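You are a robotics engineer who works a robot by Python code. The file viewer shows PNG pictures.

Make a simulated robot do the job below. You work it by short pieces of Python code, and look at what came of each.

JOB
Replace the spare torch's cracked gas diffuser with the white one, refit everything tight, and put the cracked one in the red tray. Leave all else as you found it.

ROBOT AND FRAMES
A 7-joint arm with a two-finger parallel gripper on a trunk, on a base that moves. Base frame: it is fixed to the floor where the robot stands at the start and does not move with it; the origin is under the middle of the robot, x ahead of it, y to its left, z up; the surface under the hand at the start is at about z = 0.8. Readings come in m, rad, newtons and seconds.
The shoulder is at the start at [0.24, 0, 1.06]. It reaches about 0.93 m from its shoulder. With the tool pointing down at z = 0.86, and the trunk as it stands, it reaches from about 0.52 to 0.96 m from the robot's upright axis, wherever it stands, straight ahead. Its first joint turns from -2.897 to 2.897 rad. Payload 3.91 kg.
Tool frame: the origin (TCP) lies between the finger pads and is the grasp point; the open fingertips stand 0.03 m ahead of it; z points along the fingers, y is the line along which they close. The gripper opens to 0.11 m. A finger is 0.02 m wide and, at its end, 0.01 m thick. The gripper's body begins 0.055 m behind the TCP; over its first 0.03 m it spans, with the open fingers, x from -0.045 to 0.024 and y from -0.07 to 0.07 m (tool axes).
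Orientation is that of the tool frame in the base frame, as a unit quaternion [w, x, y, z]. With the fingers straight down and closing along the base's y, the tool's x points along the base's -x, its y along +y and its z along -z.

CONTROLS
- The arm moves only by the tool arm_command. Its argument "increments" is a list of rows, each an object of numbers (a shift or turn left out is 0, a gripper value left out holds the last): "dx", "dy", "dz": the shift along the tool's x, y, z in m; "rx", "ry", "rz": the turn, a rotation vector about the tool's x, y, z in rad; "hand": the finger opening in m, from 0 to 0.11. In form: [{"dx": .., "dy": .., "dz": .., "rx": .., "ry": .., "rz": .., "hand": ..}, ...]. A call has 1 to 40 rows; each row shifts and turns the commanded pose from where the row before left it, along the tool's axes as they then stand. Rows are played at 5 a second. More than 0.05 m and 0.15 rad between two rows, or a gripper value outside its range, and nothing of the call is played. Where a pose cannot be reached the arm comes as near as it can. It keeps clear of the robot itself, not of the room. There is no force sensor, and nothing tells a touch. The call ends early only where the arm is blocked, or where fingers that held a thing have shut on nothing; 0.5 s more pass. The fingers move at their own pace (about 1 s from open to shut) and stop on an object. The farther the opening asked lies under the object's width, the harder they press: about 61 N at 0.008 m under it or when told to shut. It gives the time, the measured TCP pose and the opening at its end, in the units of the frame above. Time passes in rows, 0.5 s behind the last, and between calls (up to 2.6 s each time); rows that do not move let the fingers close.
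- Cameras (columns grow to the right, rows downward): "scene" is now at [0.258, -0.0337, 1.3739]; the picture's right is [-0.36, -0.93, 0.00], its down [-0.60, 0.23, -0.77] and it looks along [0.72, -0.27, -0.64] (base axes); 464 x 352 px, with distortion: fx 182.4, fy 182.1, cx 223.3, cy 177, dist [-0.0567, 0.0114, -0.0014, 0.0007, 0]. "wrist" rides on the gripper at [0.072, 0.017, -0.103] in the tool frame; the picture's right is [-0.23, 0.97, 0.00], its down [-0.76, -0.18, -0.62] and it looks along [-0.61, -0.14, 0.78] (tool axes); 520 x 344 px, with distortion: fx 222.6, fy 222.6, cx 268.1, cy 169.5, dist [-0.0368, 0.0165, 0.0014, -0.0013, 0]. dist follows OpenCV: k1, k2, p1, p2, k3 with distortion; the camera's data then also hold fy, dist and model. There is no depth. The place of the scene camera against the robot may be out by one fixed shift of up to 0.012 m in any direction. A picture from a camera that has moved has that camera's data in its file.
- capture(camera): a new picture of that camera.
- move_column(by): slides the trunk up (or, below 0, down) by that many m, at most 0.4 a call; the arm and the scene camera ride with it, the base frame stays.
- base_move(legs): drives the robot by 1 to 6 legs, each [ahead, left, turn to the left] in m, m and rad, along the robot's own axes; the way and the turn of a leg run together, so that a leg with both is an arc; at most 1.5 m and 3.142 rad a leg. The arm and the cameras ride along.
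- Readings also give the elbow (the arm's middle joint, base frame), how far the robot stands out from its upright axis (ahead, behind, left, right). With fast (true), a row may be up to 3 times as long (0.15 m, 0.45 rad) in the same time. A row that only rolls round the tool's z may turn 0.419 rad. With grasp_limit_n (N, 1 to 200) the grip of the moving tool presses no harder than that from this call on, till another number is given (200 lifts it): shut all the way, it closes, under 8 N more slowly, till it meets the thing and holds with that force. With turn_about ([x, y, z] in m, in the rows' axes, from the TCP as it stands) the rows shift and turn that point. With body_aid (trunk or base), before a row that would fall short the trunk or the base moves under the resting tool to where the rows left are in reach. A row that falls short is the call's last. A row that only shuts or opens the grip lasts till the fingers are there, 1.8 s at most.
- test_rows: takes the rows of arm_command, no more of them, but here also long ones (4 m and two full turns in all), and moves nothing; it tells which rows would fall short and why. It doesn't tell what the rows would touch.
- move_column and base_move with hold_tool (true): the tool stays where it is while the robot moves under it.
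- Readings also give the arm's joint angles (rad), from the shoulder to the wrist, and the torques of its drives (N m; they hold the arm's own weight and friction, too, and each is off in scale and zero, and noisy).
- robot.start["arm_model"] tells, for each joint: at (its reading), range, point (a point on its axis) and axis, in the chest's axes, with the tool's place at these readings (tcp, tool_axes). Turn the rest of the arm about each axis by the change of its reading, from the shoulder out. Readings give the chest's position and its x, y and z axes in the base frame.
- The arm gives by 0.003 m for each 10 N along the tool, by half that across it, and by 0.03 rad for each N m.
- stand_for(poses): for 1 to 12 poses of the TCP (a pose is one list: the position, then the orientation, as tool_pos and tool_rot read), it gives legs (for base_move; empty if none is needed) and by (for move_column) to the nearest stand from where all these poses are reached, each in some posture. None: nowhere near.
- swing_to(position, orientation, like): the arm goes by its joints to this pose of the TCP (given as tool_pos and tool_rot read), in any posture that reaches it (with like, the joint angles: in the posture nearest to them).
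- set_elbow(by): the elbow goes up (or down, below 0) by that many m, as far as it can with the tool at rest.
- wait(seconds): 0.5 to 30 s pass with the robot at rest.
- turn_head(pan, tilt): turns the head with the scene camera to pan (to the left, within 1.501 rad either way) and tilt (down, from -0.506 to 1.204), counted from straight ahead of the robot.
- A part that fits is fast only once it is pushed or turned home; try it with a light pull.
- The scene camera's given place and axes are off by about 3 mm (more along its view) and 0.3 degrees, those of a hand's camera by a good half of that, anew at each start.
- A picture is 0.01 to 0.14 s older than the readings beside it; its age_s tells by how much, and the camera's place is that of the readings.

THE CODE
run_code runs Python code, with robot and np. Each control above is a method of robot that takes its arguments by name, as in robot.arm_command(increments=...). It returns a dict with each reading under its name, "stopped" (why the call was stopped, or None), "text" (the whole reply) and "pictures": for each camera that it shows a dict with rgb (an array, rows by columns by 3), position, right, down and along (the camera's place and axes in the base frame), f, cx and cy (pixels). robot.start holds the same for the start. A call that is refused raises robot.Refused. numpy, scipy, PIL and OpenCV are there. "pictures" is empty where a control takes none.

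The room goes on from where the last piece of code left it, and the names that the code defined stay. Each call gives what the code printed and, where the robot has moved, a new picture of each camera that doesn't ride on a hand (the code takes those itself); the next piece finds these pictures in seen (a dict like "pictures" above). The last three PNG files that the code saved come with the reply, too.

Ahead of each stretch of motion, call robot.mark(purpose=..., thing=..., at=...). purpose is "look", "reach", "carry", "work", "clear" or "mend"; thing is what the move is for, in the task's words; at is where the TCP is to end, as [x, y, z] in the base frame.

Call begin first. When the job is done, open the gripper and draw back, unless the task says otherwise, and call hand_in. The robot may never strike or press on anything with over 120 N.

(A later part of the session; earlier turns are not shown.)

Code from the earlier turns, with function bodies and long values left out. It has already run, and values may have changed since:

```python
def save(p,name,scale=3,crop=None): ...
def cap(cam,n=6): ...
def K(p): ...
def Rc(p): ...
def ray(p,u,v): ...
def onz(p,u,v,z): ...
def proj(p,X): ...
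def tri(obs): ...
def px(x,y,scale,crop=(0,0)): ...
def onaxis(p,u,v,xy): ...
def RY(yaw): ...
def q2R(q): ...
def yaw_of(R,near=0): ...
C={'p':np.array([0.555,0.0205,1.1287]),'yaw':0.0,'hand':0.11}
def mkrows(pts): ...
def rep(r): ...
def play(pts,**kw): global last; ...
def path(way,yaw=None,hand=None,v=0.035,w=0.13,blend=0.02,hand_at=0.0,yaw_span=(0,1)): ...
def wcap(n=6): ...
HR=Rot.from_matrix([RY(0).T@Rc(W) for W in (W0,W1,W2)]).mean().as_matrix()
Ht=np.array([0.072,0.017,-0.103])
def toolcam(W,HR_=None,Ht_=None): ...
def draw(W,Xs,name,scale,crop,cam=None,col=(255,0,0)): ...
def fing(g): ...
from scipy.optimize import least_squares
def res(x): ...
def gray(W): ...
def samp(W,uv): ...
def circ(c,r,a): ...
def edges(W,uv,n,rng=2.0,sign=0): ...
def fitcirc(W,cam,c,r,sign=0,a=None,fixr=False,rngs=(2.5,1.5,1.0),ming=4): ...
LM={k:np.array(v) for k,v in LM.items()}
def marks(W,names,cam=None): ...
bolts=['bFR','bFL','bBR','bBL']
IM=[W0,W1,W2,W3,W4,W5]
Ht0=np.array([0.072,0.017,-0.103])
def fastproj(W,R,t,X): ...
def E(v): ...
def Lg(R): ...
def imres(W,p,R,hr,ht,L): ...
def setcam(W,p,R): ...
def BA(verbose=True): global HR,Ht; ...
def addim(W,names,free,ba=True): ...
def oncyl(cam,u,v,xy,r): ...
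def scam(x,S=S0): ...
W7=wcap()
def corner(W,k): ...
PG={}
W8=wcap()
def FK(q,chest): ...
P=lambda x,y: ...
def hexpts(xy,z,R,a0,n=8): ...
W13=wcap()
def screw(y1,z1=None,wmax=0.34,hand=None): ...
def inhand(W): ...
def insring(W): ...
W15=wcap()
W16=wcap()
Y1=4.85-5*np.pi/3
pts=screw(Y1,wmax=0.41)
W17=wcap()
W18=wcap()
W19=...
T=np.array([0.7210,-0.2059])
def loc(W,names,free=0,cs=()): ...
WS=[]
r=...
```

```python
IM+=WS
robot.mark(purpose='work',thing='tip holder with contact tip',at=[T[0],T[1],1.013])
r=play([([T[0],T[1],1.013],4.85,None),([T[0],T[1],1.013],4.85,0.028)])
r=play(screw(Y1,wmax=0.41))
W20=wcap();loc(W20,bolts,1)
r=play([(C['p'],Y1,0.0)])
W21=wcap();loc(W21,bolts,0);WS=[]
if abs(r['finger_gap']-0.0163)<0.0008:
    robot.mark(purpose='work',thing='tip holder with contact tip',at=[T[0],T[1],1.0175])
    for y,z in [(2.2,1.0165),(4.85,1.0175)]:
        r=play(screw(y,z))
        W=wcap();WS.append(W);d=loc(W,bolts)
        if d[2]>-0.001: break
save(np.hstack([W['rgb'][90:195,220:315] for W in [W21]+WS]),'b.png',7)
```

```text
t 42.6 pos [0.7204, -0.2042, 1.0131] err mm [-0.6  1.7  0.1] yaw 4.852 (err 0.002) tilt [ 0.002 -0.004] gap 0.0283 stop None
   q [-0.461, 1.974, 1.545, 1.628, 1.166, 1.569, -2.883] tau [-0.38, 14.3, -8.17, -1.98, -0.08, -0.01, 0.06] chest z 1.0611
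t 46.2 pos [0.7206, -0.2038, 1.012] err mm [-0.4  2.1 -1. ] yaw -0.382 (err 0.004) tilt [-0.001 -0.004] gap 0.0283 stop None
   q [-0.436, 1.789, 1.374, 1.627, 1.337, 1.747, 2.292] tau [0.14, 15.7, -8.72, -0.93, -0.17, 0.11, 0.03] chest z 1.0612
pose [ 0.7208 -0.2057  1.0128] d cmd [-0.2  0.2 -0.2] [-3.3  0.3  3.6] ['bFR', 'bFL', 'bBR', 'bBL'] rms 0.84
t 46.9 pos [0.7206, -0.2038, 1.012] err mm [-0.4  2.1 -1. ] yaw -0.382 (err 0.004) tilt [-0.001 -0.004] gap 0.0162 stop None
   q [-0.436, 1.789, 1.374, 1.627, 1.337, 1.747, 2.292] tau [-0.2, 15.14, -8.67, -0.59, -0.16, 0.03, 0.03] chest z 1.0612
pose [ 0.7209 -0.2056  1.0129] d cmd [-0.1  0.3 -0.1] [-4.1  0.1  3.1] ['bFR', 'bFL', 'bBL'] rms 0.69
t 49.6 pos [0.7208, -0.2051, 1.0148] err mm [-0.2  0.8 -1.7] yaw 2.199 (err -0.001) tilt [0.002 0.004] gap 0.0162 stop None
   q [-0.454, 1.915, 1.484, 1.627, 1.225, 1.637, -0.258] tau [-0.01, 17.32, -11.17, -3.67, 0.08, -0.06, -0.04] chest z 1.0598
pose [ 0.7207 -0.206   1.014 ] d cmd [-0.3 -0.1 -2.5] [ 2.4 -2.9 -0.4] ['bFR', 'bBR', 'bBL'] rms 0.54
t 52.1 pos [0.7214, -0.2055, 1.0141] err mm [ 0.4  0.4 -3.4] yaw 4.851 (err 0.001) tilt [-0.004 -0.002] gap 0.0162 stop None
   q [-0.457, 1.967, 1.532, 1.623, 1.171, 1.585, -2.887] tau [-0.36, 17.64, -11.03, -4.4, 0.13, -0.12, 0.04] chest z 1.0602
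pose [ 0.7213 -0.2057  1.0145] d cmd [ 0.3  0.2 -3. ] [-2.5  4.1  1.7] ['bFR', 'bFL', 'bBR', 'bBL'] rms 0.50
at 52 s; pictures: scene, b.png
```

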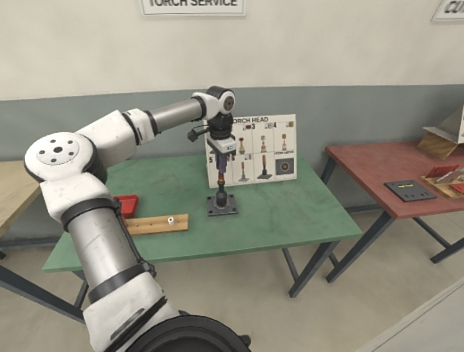

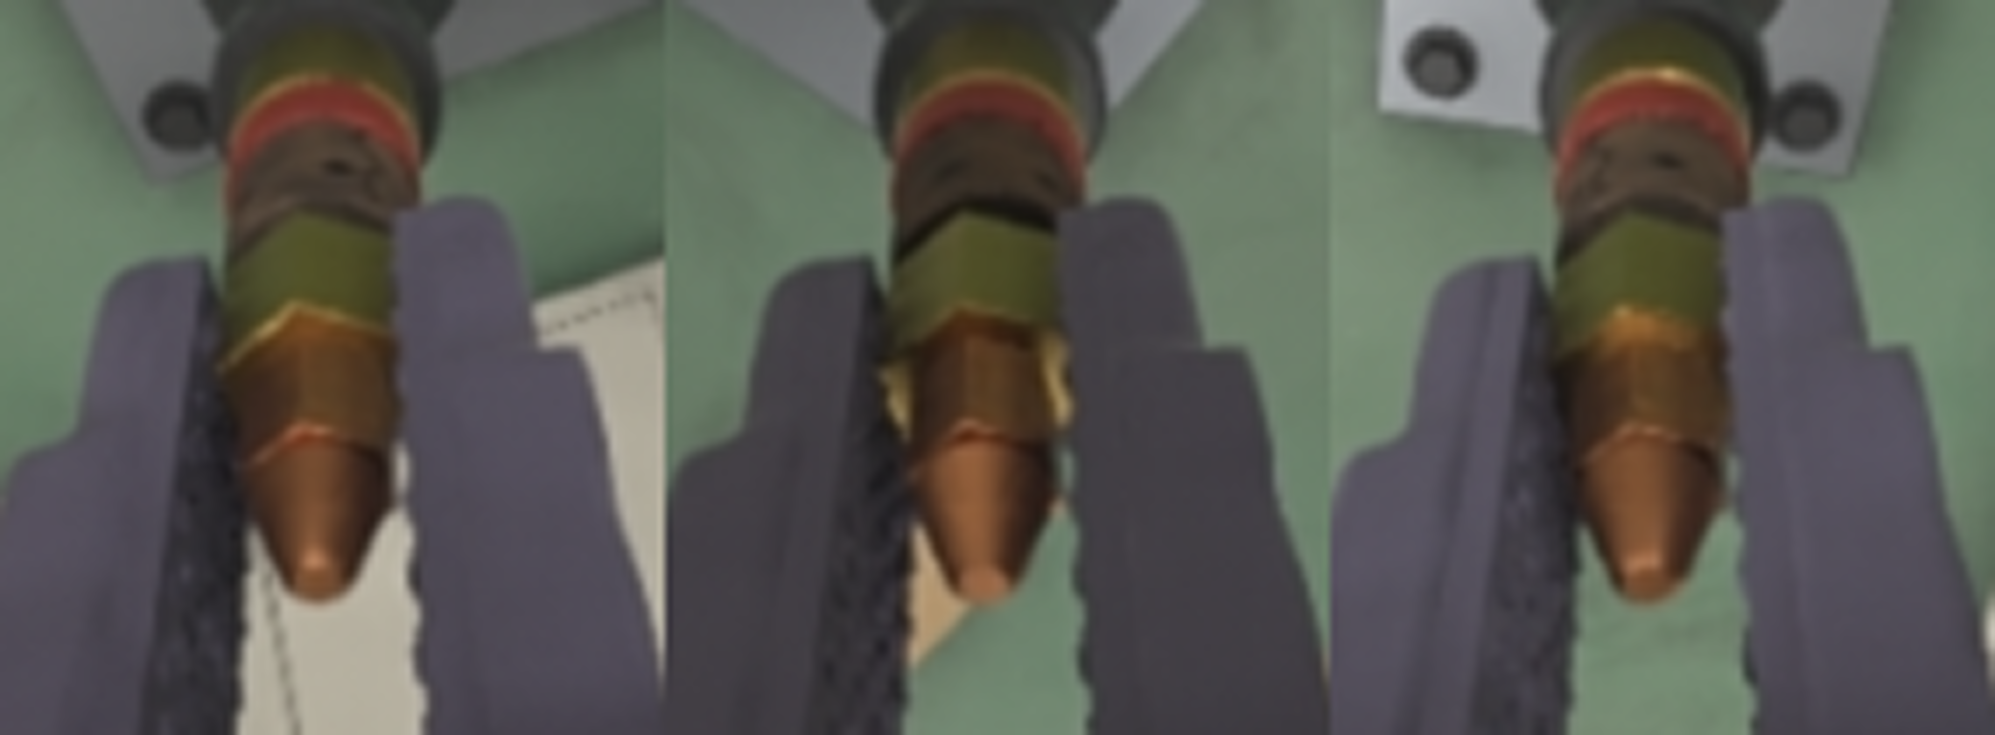

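```python
robot.mark(purpose='work',thing='tip holder with contact tip',at=[T[0],T[1],1.0142])
r=play([([T[0],T[1],1.0142],4.85,None),([T[0],T[1],1.0142],4.85,0.028)])
r=play(screw(Y1,wmax=0.41))
W22=wcap();loc(W22,bolts,1)
r=play([(C['p'],Y1,0.0)])
W23=wcap();loc(W23,bolts,0);WS=[]
if abs(r['finger_gap']-0.0163)<0.0008:
    robot.mark(purpose='work',thing='tip holder with contact tip',at=[T[0],T[1],1.0187])
    for y,z in [(1.33,1.0175),(3.3,1.018),(4.85,1.0187)]:
        r=play(screw(y,z))
        W=wcap();WS.append(W);d=loc(W,bolts)
        if d[2]>-0.0012: break
save(np.hstack([W['rgb'][90:195,220:315] for W in [W23]+WS]),'b.png',6)
```

```text
t 53.0 pos [0.7216, -0.2056, 1.0143] err mm [0.6 0.3 0.1] yaw 4.851 (err 0.001) tilt [-0.004 -0.002] gap 0.0285 stop None
   q [-0.456, 1.967, 1.534, 1.621, 1.169, 1.585, -2.885] tau [-0.08, 14.88, -8.04, -2.08, -0.1, 0.05, 0.05] chest z 1.0603
t 56.6 pos [0.7213, -0.205, 1.0151] err mm [0.3 0.9 0.9] yaw -0.382 (err 0.004) tilt [ 0.002 -0.002] gap 0.0285 stop None
   q [-0.435, 1.778, 1.361, 1.625, 1.347, 1.761, 2.29] tau [-0.24, 15.26, -8.67, -0.5, -0.09, 0.04, -0.01] chest z 1.0607
pose [ 0.7211 -0.2053  1.0145] d cmd [0.1 0.6 0.3] [-1.9  0.   3.5] ['bFR', 'bFL', 'bBR', 'bBL'] rms 0.79
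t 57.4 pos [0.7216, -0.2048, 1.0141] err mm [ 0.6  1.1 -0.1] yaw -0.380 (err 0.006) tilt [ 0.001 -0.004] gap 0.0161 stop None
   q [-0.435, 1.778, 1.361, 1.625, 1.347, 1.761, 2.288] tau [-0.49, 15.58, -8.26, -1.22, 0.0, 0.23, 0.01] chest z 1.0607
pose [ 0.7209 -0.2056  1.0146] d cmd [-0.1  0.3  0.4] [-4.5  0.7  4.4] ['bFR', 'bFL', 'bBR', 'bBL'] rms 0.70
t 59.4 pos [0.7214, -0.2047, 1.0145] err mm [ 0.4  1.2 -3. ] yaw 1.337 (err 0.007) tilt [ 0.003 -0.   ] gap 0.0161 stop None
   q [-0.454, 1.909, 1.477, 1.628, 1.23, 1.639, 0.604] tau [-0.41, 17.72, -10.75, -3.13, 0.12, -0.08, -0.01] chest z 1.0605
pose [ 0.7208 -0.2059  1.0152] d cmd [-0.2 -0.  -2.3] [-1.  -3.4  6.1] ['bFR', 'bFL', 'bBR'] rms 0.51
t 61.4 pos [0.7208, -0.2066, 1.0153] err mm [-0.2 -0.7 -2.7] yaw 3.306 (err 0.006) tilt [-0.004 -0.   ] gap 0.0161 stop None
   q [-0.454, 1.953, 1.518, 1.62, 1.183, 1.602, -1.344] tau [0.27, 17.24, -10.45, -4.23, 0.59, -0.7, -0.01] chest z 1.0613
pose [ 0.7213 -0.2059  1.0156] d cmd [ 0.3 -0.  -2.4] [1.7 3.2 3.4] ['bFR', 'bFL', 'bBR', 'bBL'] rms 0.74
t 63.5 pos [0.7209, -0.2066, 1.0157] err mm [-0.1 -0.7 -3. ] yaw 4.850 (err -0.000) tilt [-0.001 -0.002] gap 0.0161 stop None
   q [-0.459, 2.0, 1.559, 1.621, 1.14, 1.559, -2.875] tau [-0.21, 17.63, -10.85, -4.33, 0.22, -0.3, -0.03] chest z 1.0609
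pose [ 0.721  -0.2054  1.0158] d cmd [-0.   0.5 -2.9] [-3.4  2.3  1.1] ['bFR', 'bFL', 'bBR', 'bBL'] rms 0.61
at 63 s; pictures: scene
```

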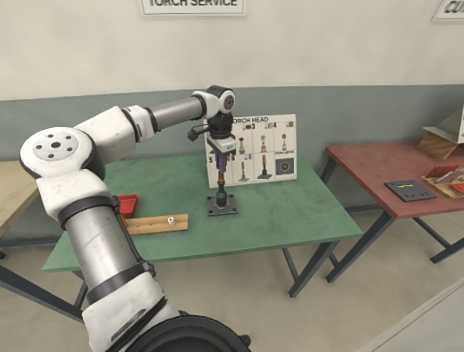

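```python
W24=WS[-1]
save(np.hstack([W['rgb'][90:195,230:305] for W in [W16,W24]]),'b.png',10)
S2=cap('scene',8);save(S2,'a.png',14,(200,135,250,205))
```

```text
at 63 s; pictures: b.png, a.png
```

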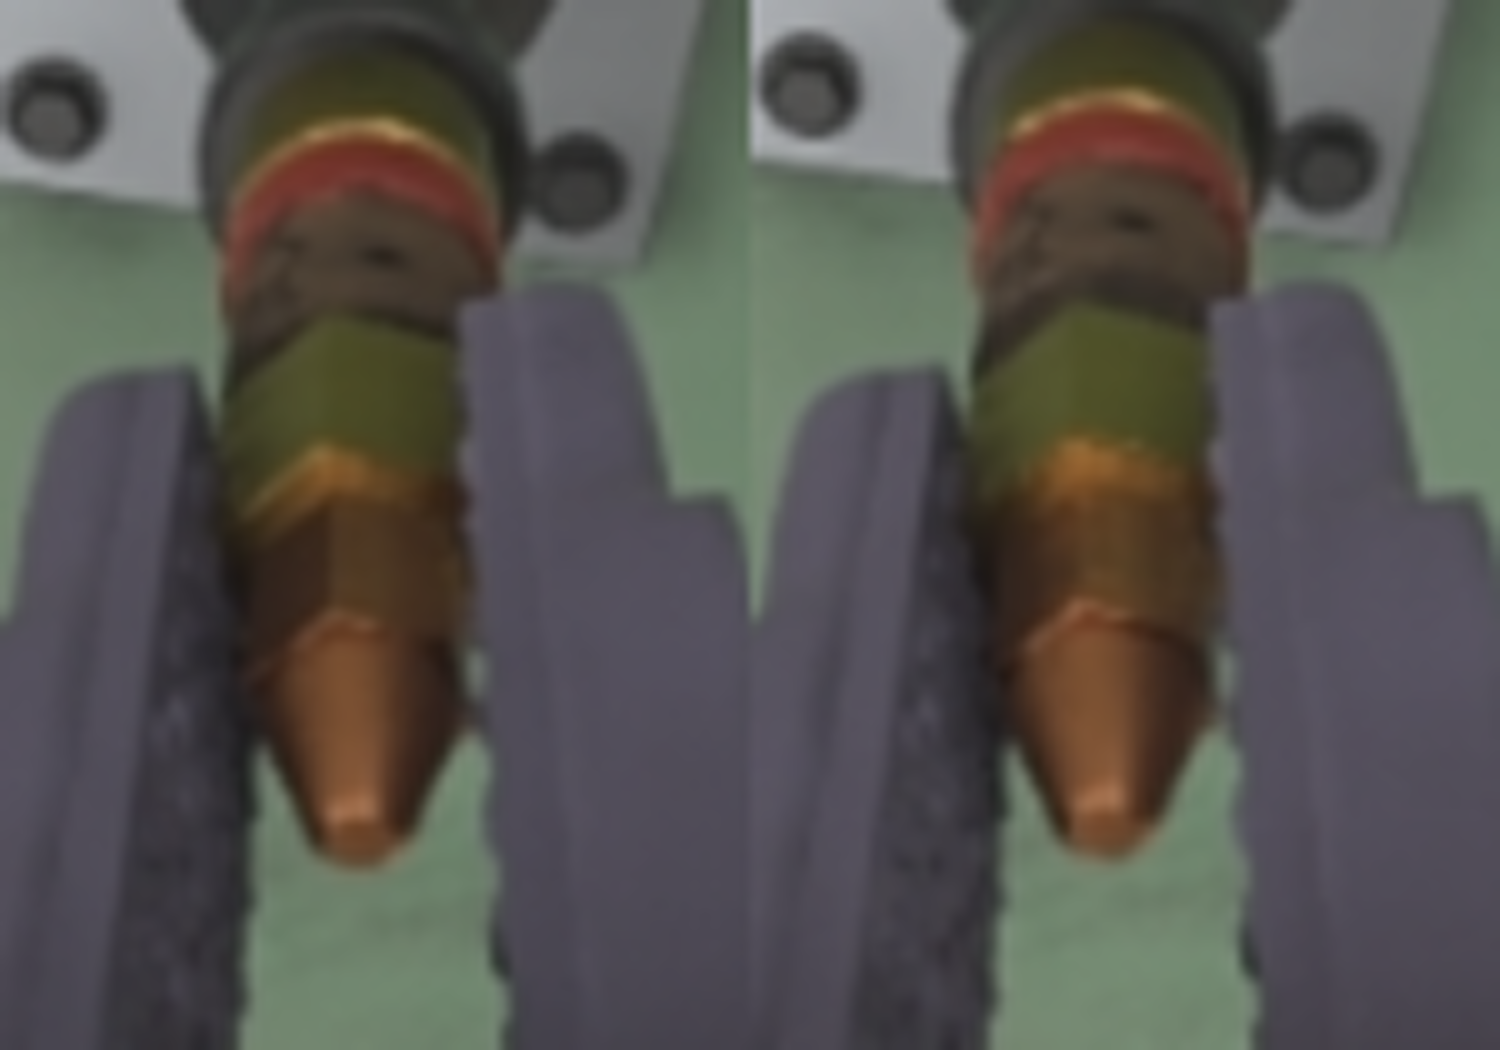

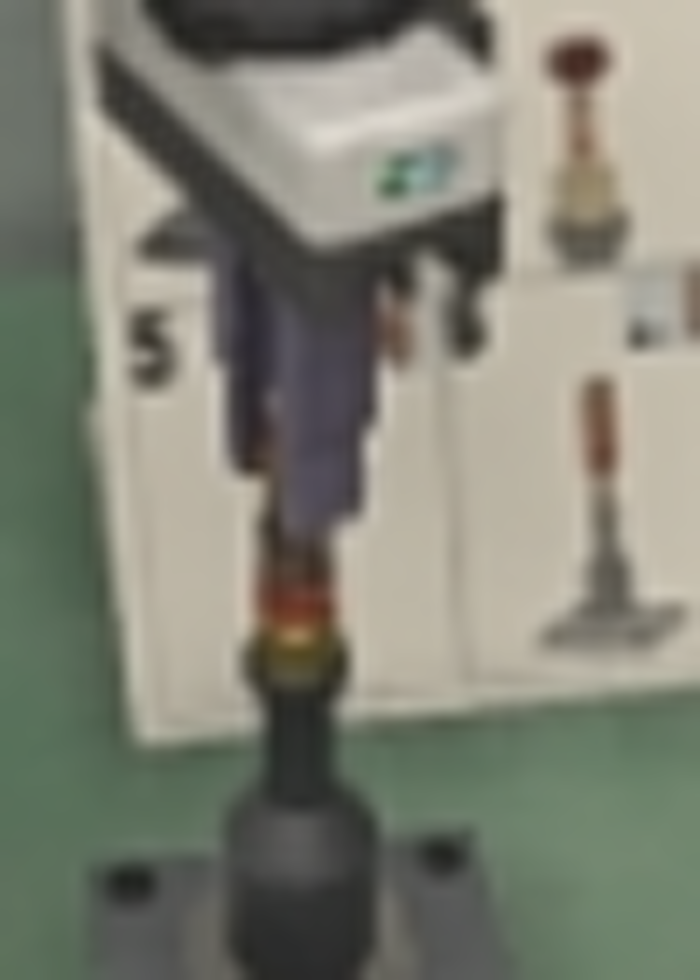

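```python
def stroke(zg,stages):
    global WS,Wg
    robot.mark(purpose='work',thing='tip holder with contact tip',at=[T[0],T[1],zg])
    r=play([([T[0],T[1],zg],4.85,None),([T[0],T[1],zg],4.85,0.028)])
    r=play(screw(Y1,wmax=0.41))
    r=play([(C['p'],Y1,0.0)])
    Wg=wcap();loc(Wg,bolts,0);WS=[]
    if abs(r['finger_gap']-0.0163)<0.0008:
        robot.mark(purpose='work',thing='tip holder with contact tip',at=[T[0],T[1],stages[-1][1]])
        for y,z in stages:
            r=play(screw(y,z))
            W=wcap();WS.append(W);d=loc(W,bolts)
            if d[2]>-0.0012: break
    save(np.hstack([W['rgb'][90:195,230:305] for W in [Wg]+WS]),'b.png',8)
stroke(1.0155,[(2.2,1.019),(4.85,1.020)])
```

```text
t 64.4 pos [0.7199, -0.2047, 1.0156] err mm [-1.1  1.2  0.1] yaw 4.852 (err 0.002) tilt [-0.001 -0.004] gap 0.0283 stop None
   q [-0.457, 2.0, 1.56, 1.62, 1.14, 1.559, -2.875] tau [-0.22, 14.56, -8.04, -2.22, -0.09, 0.05, 0.04] chest z 1.061
t 68.1 pos [0.7212, -0.2052, 1.0146] err mm [ 0.2  0.7 -0.9] yaw -0.380 (err 0.006) tilt [-0.005 -0.003] gap 0.0283 stop None
   q [-0.436, 1.796, 1.375, 1.621, 1.33, 1.747, 2.292] tau [-0.37, 15.11, -8.71, -1.0, -0.09, 0.06, 0.04] chest z 1.0604
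t 68.8 pos [0.7212, -0.2053, 1.0146] err mm [ 0.2  0.6 -0.9] yaw -0.380 (err 0.006) tilt [-0.004 -0.001] gap 0.0161 stop None
   q [-0.436, 1.796, 1.375, 1.621, 1.33, 1.747, 2.293] tau [-0.11, 15.4, -8.45, -0.95, -0.08, 0.07, 0.02] chest z 1.0604
pose [ 0.7212 -0.2057  1.0146] d cmd [ 0.2  0.2 -0.9] [-2.5  2.3  4.7] ['bFR', 'bFL', 'bBR', 'bBL'] rms 0.51
t 71.5 pos [0.721, -0.205, 1.0154] err mm [ 0.   0.9 -3.6] yaw 2.204 (err 0.004) tilt [ 0. -0.] gap 0.0161 stop None
   q [-0.456, 1.93, 1.497, 1.625, 1.206, 1.621, -0.255] tau [-0.19, 17.48, -11.07, -4.37, 0.5, -0.7, -0.01] chest z 1.0604
pose [ 0.7209 -0.2059  1.0152] d cmd [-0.1 -0.  -3.8] [ 0.7 -0.1  3.7] ['bFR', 'bBR', 'bBL'] rms 0.66
t 74.2 pos [0.721, -0.2055, 1.0207] err mm [0.  0.4 0.7] yaw 4.855 (err 0.005) tilt [0.006 0.   ] gap 0.0161 stop None
   q [-0.459, 1.99, 1.539, 1.62, 1.154, 1.578, -2.883] tau [-0.05, 14.45, -8.12, -2.47, -0.02, -0.04, 0.06] chest z 1.0603
pose [ 0.7204 -0.206   1.0201] d cmd [-0.6 -0.1  0.1] [-0.3 -3.9  4.5] ['bFR', 'bFL', 'bBR', 'bBL'] rms 0.80
at 74 s; pictures: scene, b.png
```

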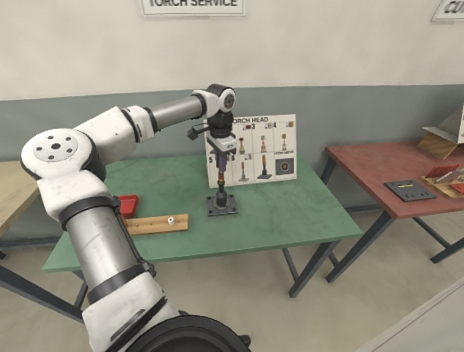

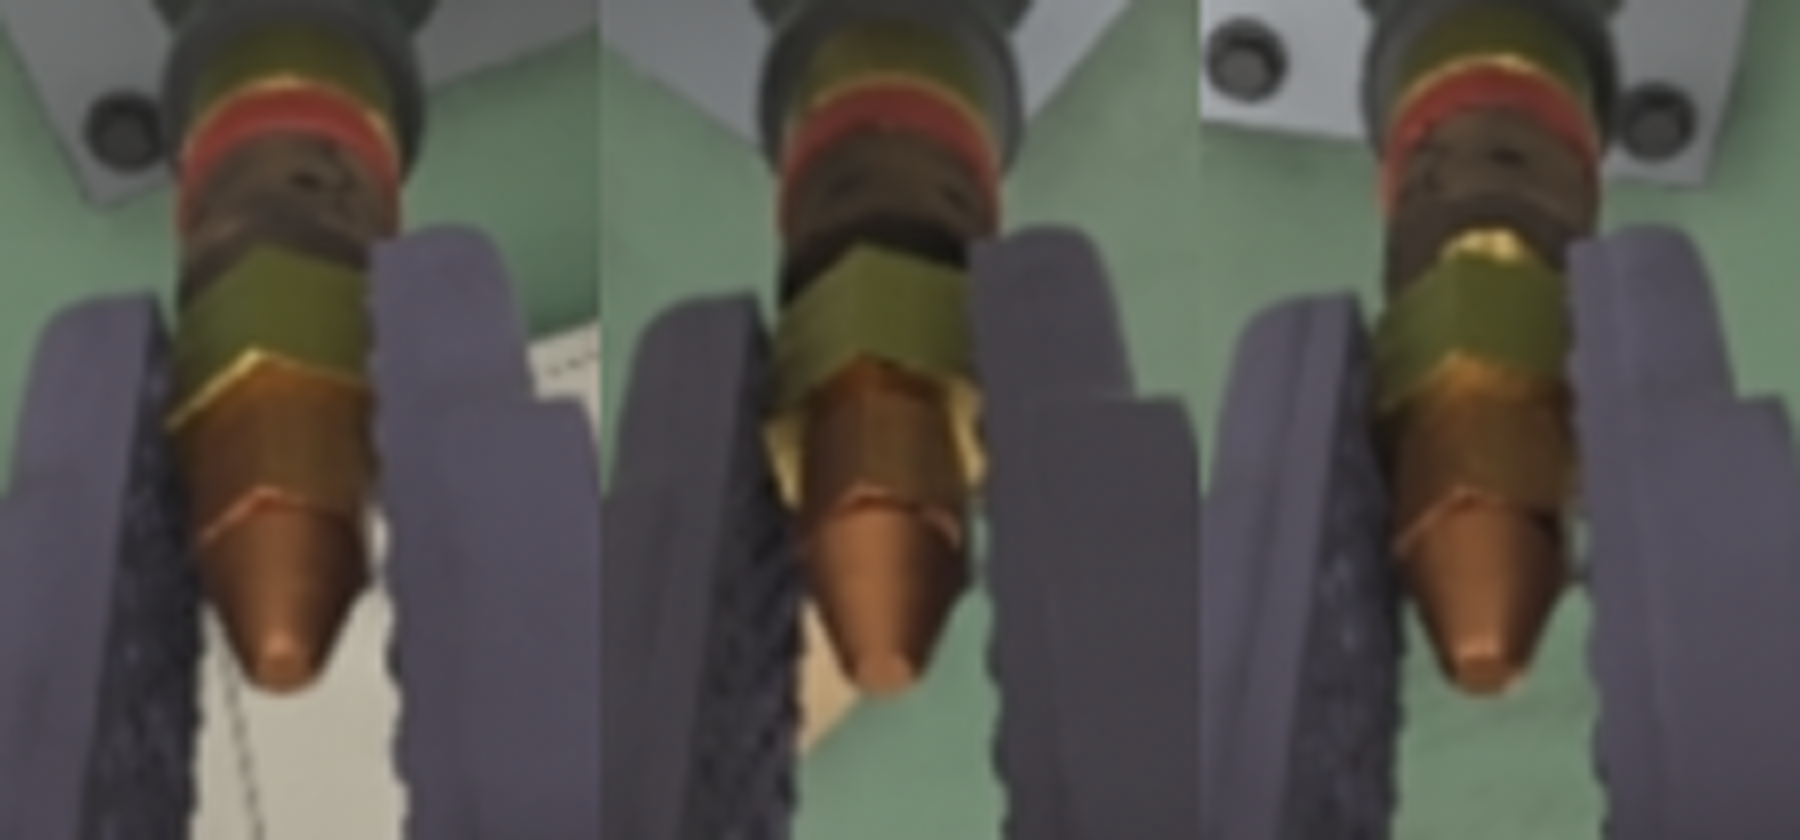

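```python
W25=WS[-1];Wg5=Wg
for W in (W7,W8):
    for k,z in ((1,0.816),(2,0.818)):
        print(k,fitcirc(W,W['cam'],[PG[k][0],PG[k][1],z],0.0038,-1,rngs=(1.5,1,1)))
    for k in (1,2):
        d=W['cam']['position'][:2]-PG[k][:2];az=np.arctan2(d[1],d[0])
        print(' base',k,fitcirc(W,W['cam'],[PG[k][0],PG[k][1],0.8118],0.004,1,a=np.linspace(az-1.5,az+1.5,30),rngs=(1.5,1,1)))
P1=np.array([0.7171,0.0728])
pts=path([[T[0],T[1],1.05],[T[0],T[1]+0.11,1.05],[P1[0],P1[1],0.93],[P1[0],P1[1],0.882]],blend=0.025,v=0.03)
print(len(pts),robot.test_rows(increments=mkrows(pts)[0])['text'])
print(np.array([q[0] for q in pts]))
save(W8,'a.png',16,(130,95,220,125))
```

```text
1 (array([0.7174, 0.0725, 0.816 ]), np.float64(0.0032629887910774896), 0.30564102015892786, 48)
2 (array([0.7291, 0.1215, 0.818 ]), np.float64(0.0035246686677140636), 0.4152712589124304, 48)
 base 1 (array([0.7174, 0.0727, 0.8118]), np.float64(0.004176551899371008), 0.056954288467205724, 30)
 base 2 (array([0.7303, 0.121 , 0.8118]), np.float64(0.005307502506675189), 0.18410417207793076, 29)
1 (array([0.7172, 0.0715, 0.816 ]), np.float64(0.0040234117200294095), 0.2899869365311341, 33)
2 (array([0.7291, 0.1219, 0.818 ]), np.float64(0.0037756443522218557), 0.16589251889156909, 48)
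 base 1 (array([0.7174, 0.0731, 0.8118]), np.float64(0.003808847969289247), 0.0651765611662441, 30)
 base 2 (array([0.7296, 0.1216, 0.8118]), np.float64(0.004276506784711696), 0.060940086019370523, 30)
18 every row is in reach
[[ 0.721  -0.2059  1.0232]
 [ 0.721  -0.2059  1.0327]
 [ 0.721  -0.2012  1.0471]
 [ 0.721  -0.1796  1.05  ]
 [ 0.721  -0.1519  1.05  ]
 [ 0.721  -0.1235  1.05  ]
 [ 0.7209 -0.0955  1.0458]
 [ 0.7204 -0.0707  1.0321]
 [ 0.7199 -0.0475  1.0156]
 [ 0.7193 -0.0243  0.9991]
 [ 0.7188 -0.0011  0.9826]
 [ 0.7183  0.0221  0.9661]
 [ 0.7177  0.0453  0.9496]
 [ 0.7173  0.0657  0.9312]
 [ 0.7171  0.0726  0.9105]
 [ 0.7171  0.0728  0.8947]
 [ 0.7171  0.0728  0.8852]
 [ 0.7171  0.0728  0.882 ]]
at 74 s; pictures: scene, a.png
```

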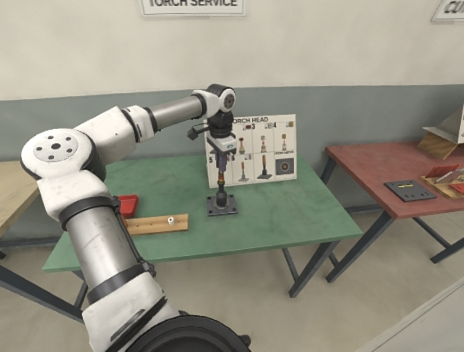

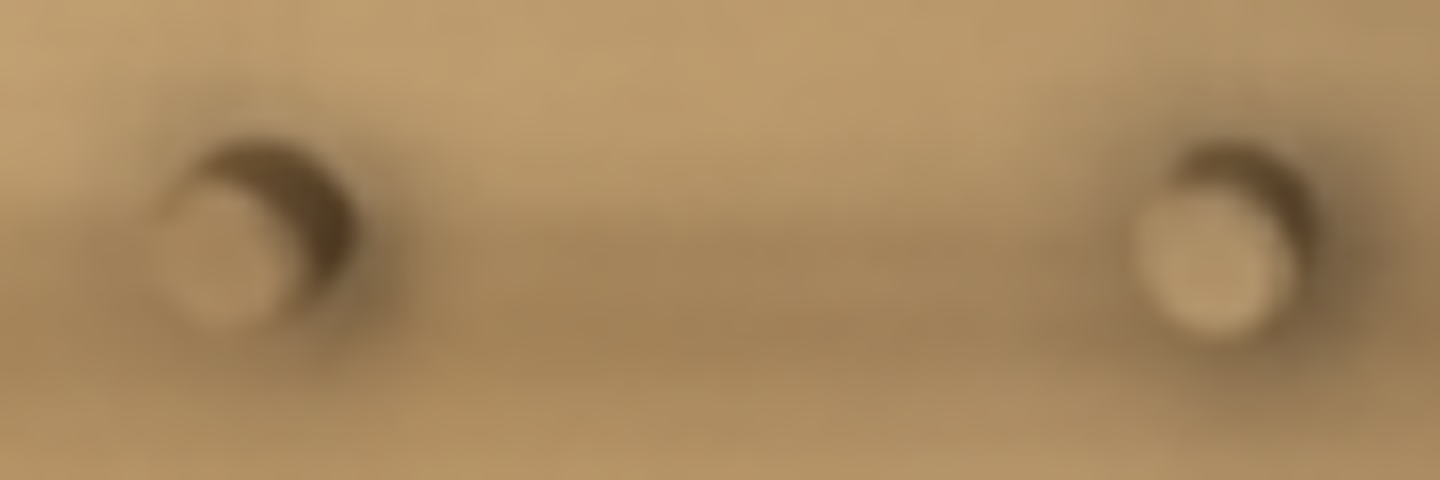

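```python
P1=np.array([0.7172,0.0730])
pts=path([[T[0],T[1],1.05],[T[0],T[1]+0.11,1.05],[P1[0],P1[1],0.93],[P1[0],P1[1],0.882]],blend=0.025,v=0.03)
robot.mark(purpose='carry',thing='tip holder with contact tip',at=[P1[0],P1[1],0.8434])
r=play(pts)
W26=wcap();save(W26,'a.png',3);save(W26,'b.png',10,(215,40,320,195))
```

```text
t 78.2 pos [0.7156, 0.0752, 0.8831] err mm [-1.6  2.2  1.1] yaw 4.852 (err 0.002) tilt [0.006 0.   ] gap 0.0161 stop None
   q [-1.096, 1.756, 1.637, 1.878, 1.415, 1.45, -2.477] tau [-0.18, 13.91, -8.62, -0.3, 0.02, -0.02, -0.01] chest z 1.0603
at 78 s; pictures: scene, a.png, b.png
```

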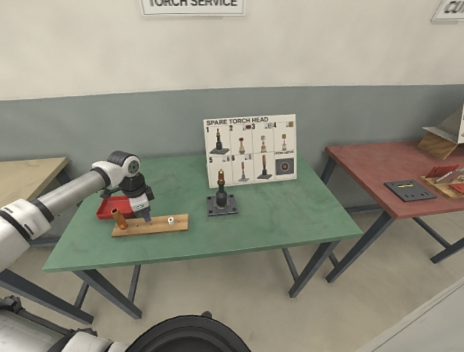

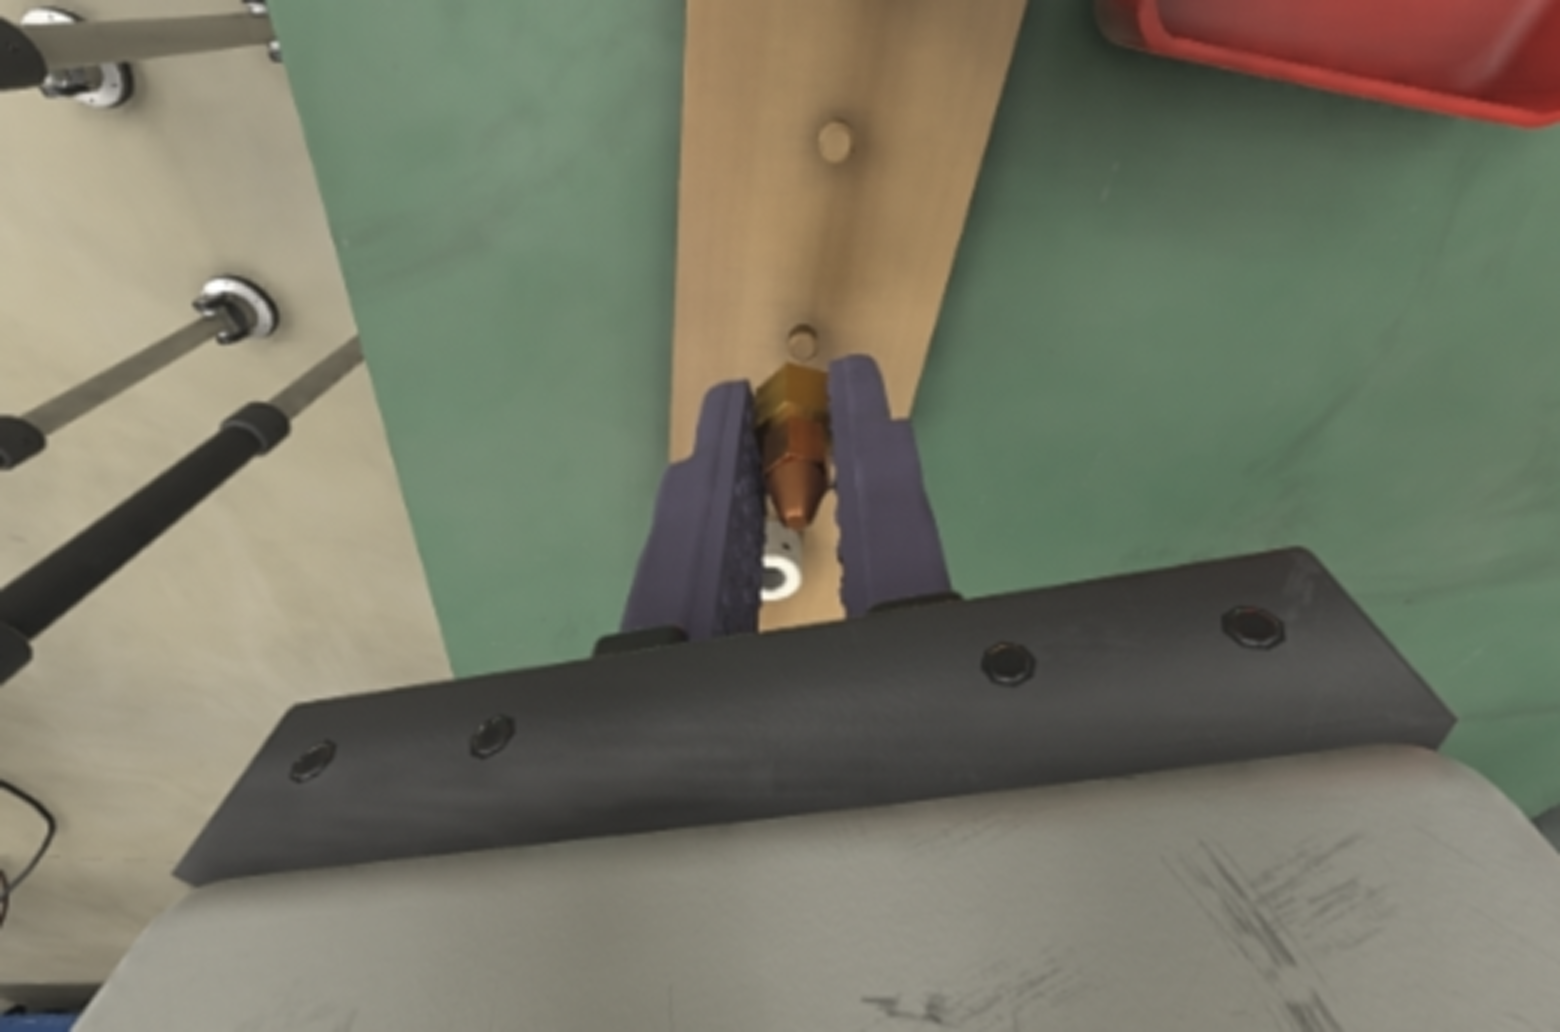

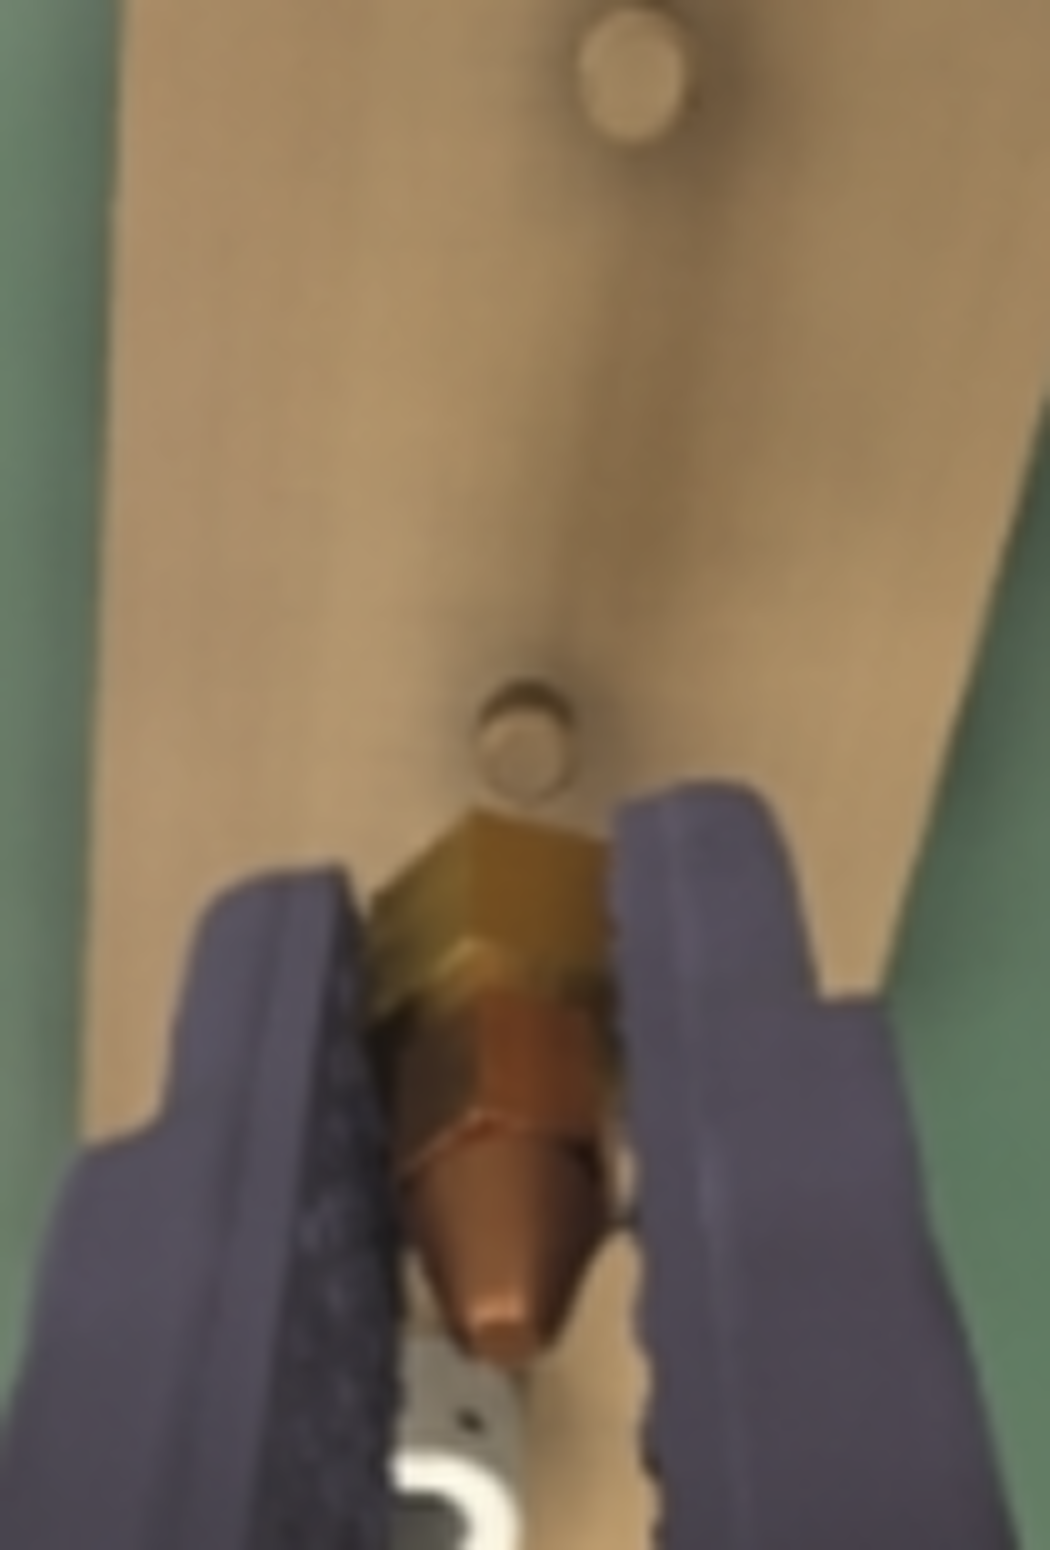

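```python
LM['peg1']=np.array([0.7172,0.073,0.816]);LM['peg2']=np.array([0.7291,0.1217,0.818])
W26['free']=1;setcam(W26,W26['C']['p'],W26['tR']);W26['obs']={}
for k in('peg1','peg2'):
    f=fitcirc(W26,W26['cam'],LM[k],0.0037,-1,rngs=(2,1.5,1));print(f);W26['obs'][k]=proj(W26['cam'],f[0])[0]
W8['obs']['peg1']=np.array(px(226,258,16,(130,95)));W8['obs']['peg2']=np.array(px(1212,262,16,(130,95)))
W7['obs']['peg1']=np.array(px(203,267,10,(150,60)));W7['obs']['peg2']=np.array(px(686,272,10,(150,60)))
f=fitcirc(W26,W26['cam'],LM['white'],0.0099,-1,a=np.linspace(-1.6,1.4,30),fixr=True);print(f);W26['obs']['white']=proj(W26['cam'],f[0])[0]
IM.append(W26);BA(False)
print('pose',W26['P'],((W26['P']-C['p'])*1e3).round(1),(Lg(W26['R']@RY(4.85).T)*1e3).round(1))
loc(Wg5,bolts,0)
hb=Wg5['R'].T@(np.array([0.7208,-0.2058,0.983])-Wg5['P']);print('holder bottom in tool',hb)
print('holder bottom now',W26['P']+W26['R']@hb)
save(np.hstack([W['rgb'][110:185,240:295] for W in [Wg5,W25,W26]]),'b.png',11)
```

```text
(array([0.7184, 0.0711, 0.816 ]), np.float64(0.0033644655754301494), 0.21248251941620888, 38)
(array([0.73  , 0.1198, 0.818 ]), np.float64(0.0037110493695377495), 0.2148862207388473, 48)
(array([ 0.7013, -0.0021,  0.8297]), 0.0099, 0.09300339920865497, 30)
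rms 0.72 mount [ 1.43  1.27  0.62 -1.74 -2.27 -2.38] sd [0.35 0.21 1.42 0.73 1.04 0.89] fing [-0.61  0.97 -0.73 -0.1 ]
bFR [ 0.6739 -0.2426  0.8128] [0.22 0.21 1.5 ]
bFL [ 0.6962 -0.1514  0.813 ] [0.19 0.19 1.5 ]
bBR [ 0.7458 -0.2603  0.8127] [0.22 0.23 1.52]
bBL [ 0.7681 -0.169   0.8128] [0.21 0.2  1.5 ]
hole [ 0.6934 -0.0239  0.8119] [0.23 0.28 1.48]
white [ 0.6999 -0.0004  0.8298] [0.23 0.23 1.45]
tiptop [ 0.7207 -0.2057  1.0216] [0.26 0.2  1.47]
cFR [ 0.651  -0.0497  0.8117] [0.23 0.24 1.46]
cFL [0.7151 0.2124 0.8134] [0.82 0.51 3.44]
cBR [ 0.719  -0.0663  0.812 ] [0.21 0.22 1.46]
peg1 [0.7171 0.0739 0.819 ] [0.29 0.4  1.56]
peg2 [0.7289 0.1218 0.8188] [0.33 0.32 1.59]
axis [ 0.721  -0.2058  0.8128]
pose [0.7162 0.0749 0.8822] [-1.   1.9  0.2] [-0.6 -1.7  0.8]
pose [ 0.7212 -0.2057  1.0146] d cmd [ 0.2  0.2 -0.9] [-2.5  2.3  4.7] ['bFR', 'bFL', 'bBR', 'bBL'] rms 0.50
holder bottom in tool [ 0.0003 -0.0001  0.0316]
holder bottom now [0.7161 0.0751 0.8507]
at 78 s; pictures: b.png
```

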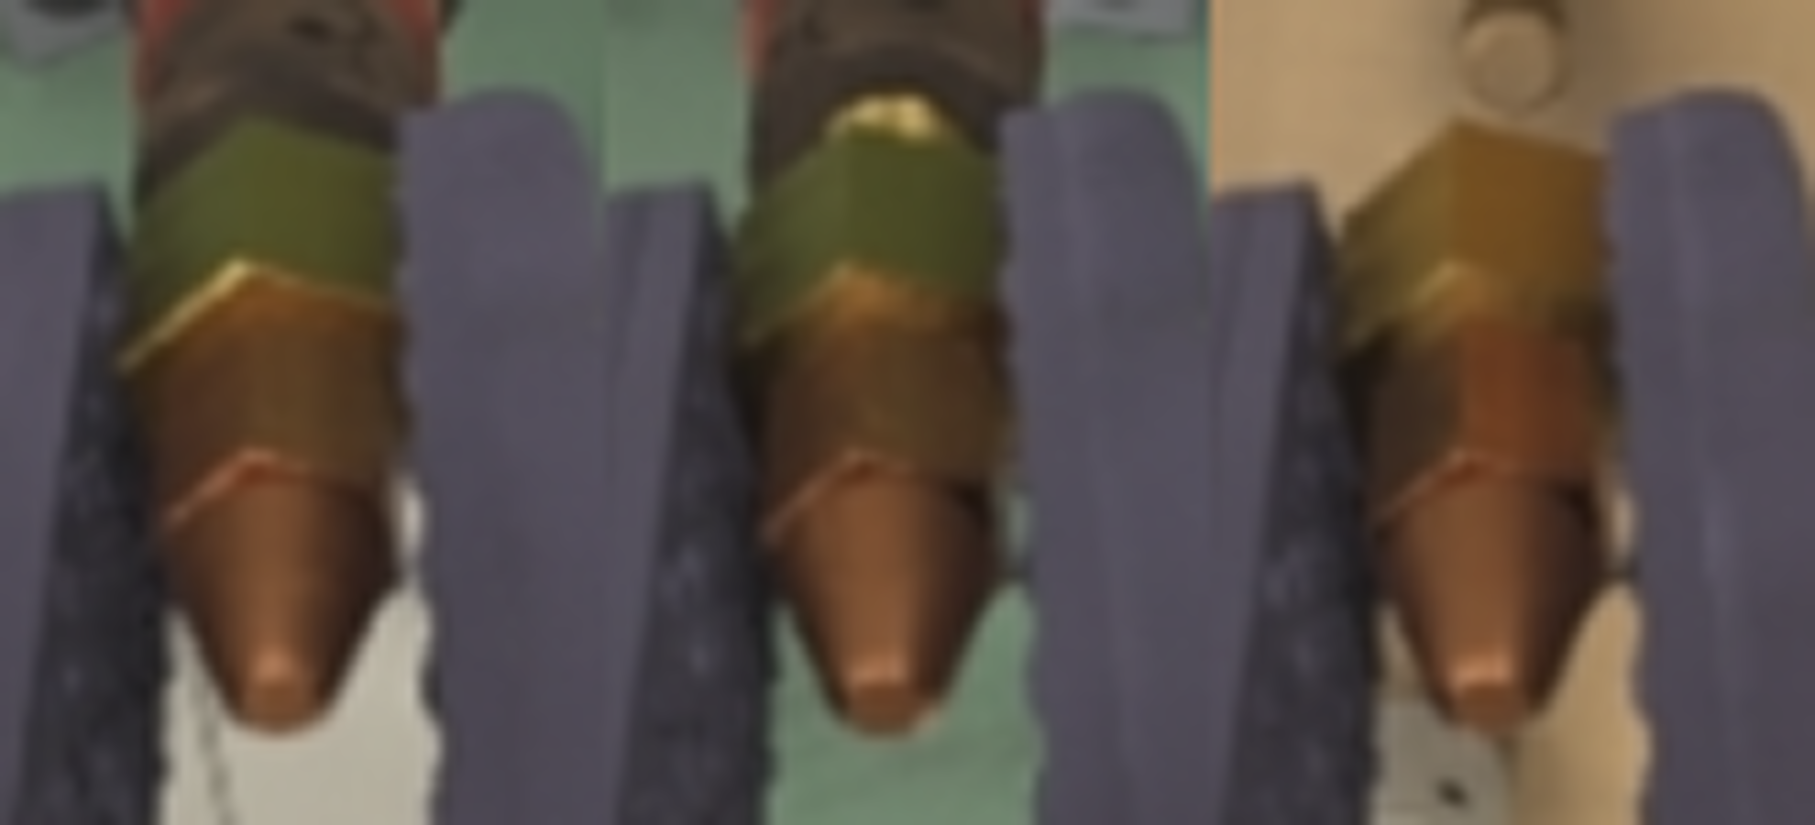

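```python
P1=np.array([0.7172,0.0732])
r=play(path([[P1[0],P1[1],0.8535]],v=0.012))
def locrack(W,ks=('peg2',),white=None):
    W['free']=0;setcam(W,W['C']['p'],W['tR']);W['obs']={}
    for k in ks:
        f=fitcirc(W,W['cam'],LM[k],0.0037,-1,rngs=(3,2,1.5,1));print(k,f);W['obs'][k]=proj(W['cam'],f[0])[0]
    if white is not None:
        f=fitcirc(W,W['cam'],LM['white'],0.0099,-1,a=white,fixr=True);print('white',f);W['obs']['white']=proj(W['cam'],f[0])[0]
    return loc(W,[])
W27=wcap();locrack(W27);save(W27,'a.png',3)
```

```text
t 79.3 pos [0.7158, 0.0738, 0.8539] err mm [-1.4  0.6  0.4] yaw 4.852 (err 0.002) tilt [0.006 0.   ] gap 0.0161 stop None
   q [-1.086, 1.723, 1.686, 1.88, 1.461, 1.414, -2.487] tau [-0.6, 14.35, -9.08, 0.01, -0.01, 0.0, 0.0] chest z 1.0603
peg2 (array([0.7298, 0.1217, 0.8188]), np.float64(0.003610881553360622), 0.1729217405262228, 47)
pose [0.7163 0.0734 0.8539] d cmd [-0.9  0.2  0.4] [ 0.1 -3.5  2.2] ['peg2'] rms 0.69
at 79 s; pictures: scene, a.png
```

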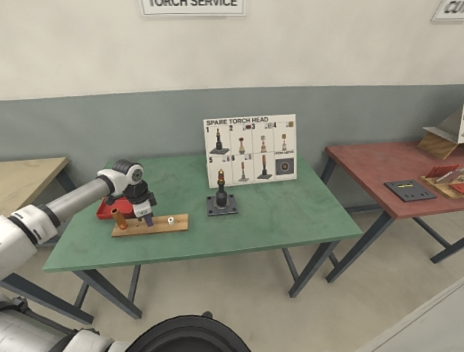

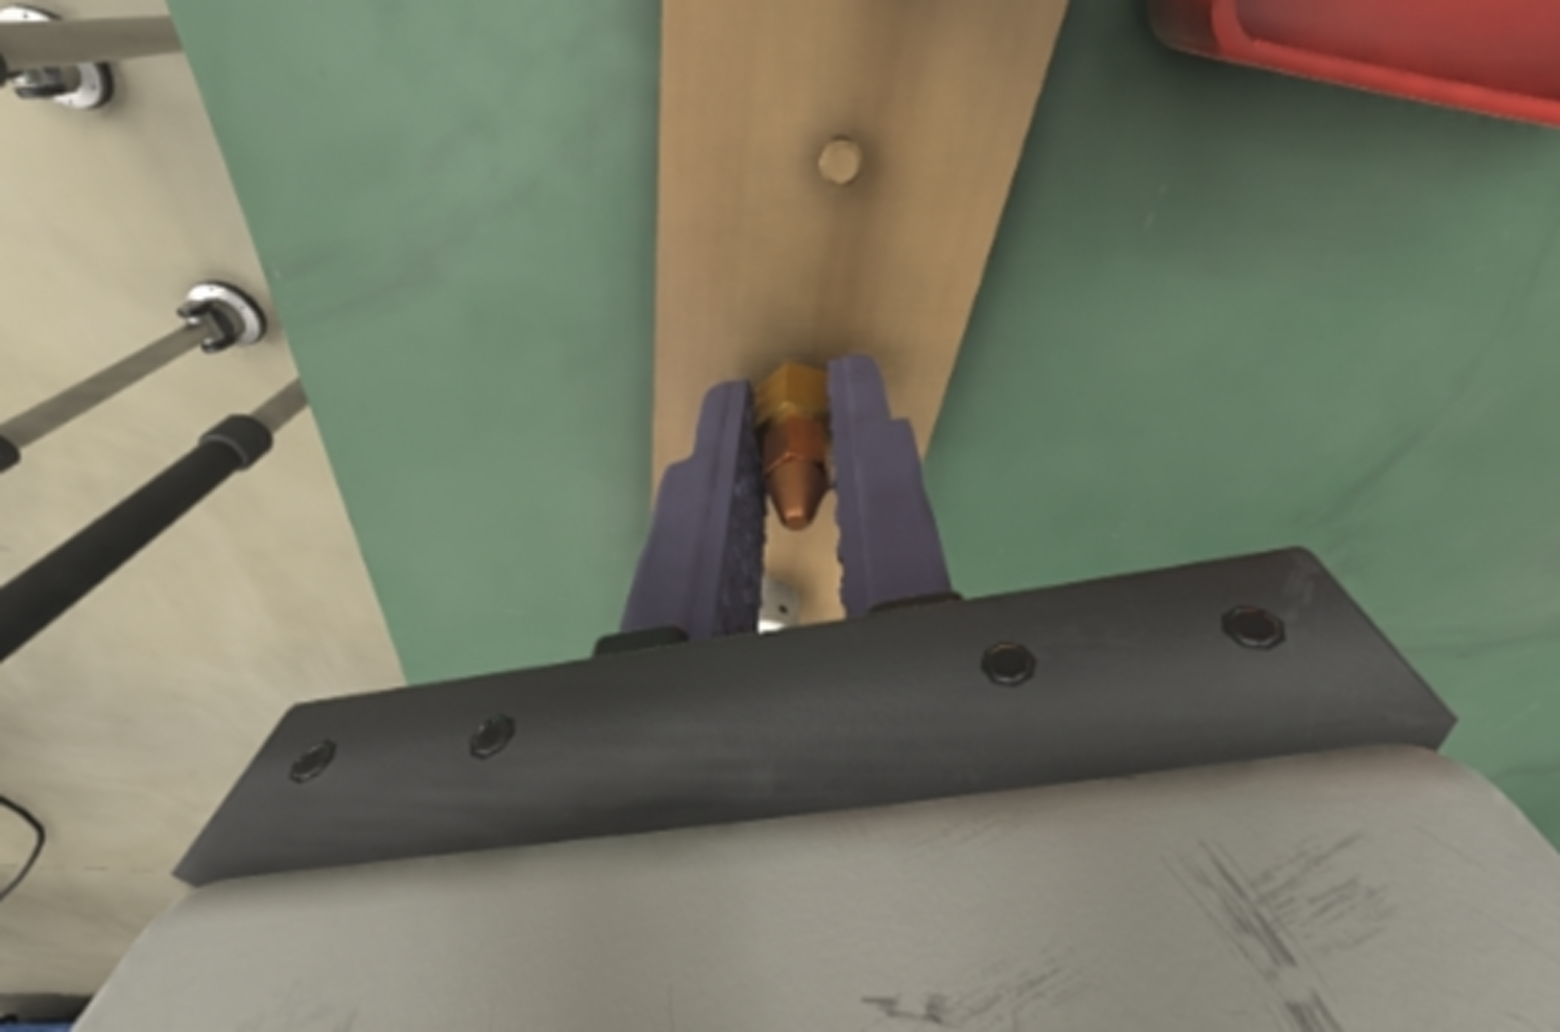

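```python
pts=[([0.7178,0.0731,z],4.85,None) for z in (0.8525,0.8505,0.848,0.8455,0.8438,0.843)]
r=play(pts)
W28=wcap();locrack(W28)
save(np.hstack([W['rgb'][40:185,230:305] for W in [W27,W28]]),'b.png',8)
```

```text
t 80.7 pos [0.7175, 0.0719, 0.8443] err mm [-0.3 -1.2  1.3] yaw 4.852 (err 0.002) tilt [ 0.006 -0.002] gap 0.0161 stop None
   q [-1.08, 1.71, 1.702, 1.878, 1.477, 1.4, -2.491] tau [-0.34, 13.76, -7.19, 0.89, -0.28, 0.08, 0.0] chest z 1.0604
peg2 (array([0.7295, 0.1229, 0.8188]), np.float64(0.0035605453669909056), 0.1517089442052665, 41)
pose [0.7171 0.0724 0.8447] d cmd [-0.7 -0.7  1.7] [-2.  -4.4  0.6] ['peg2'] rms 0.57
at 81 s; pictures: scene, b.png
```

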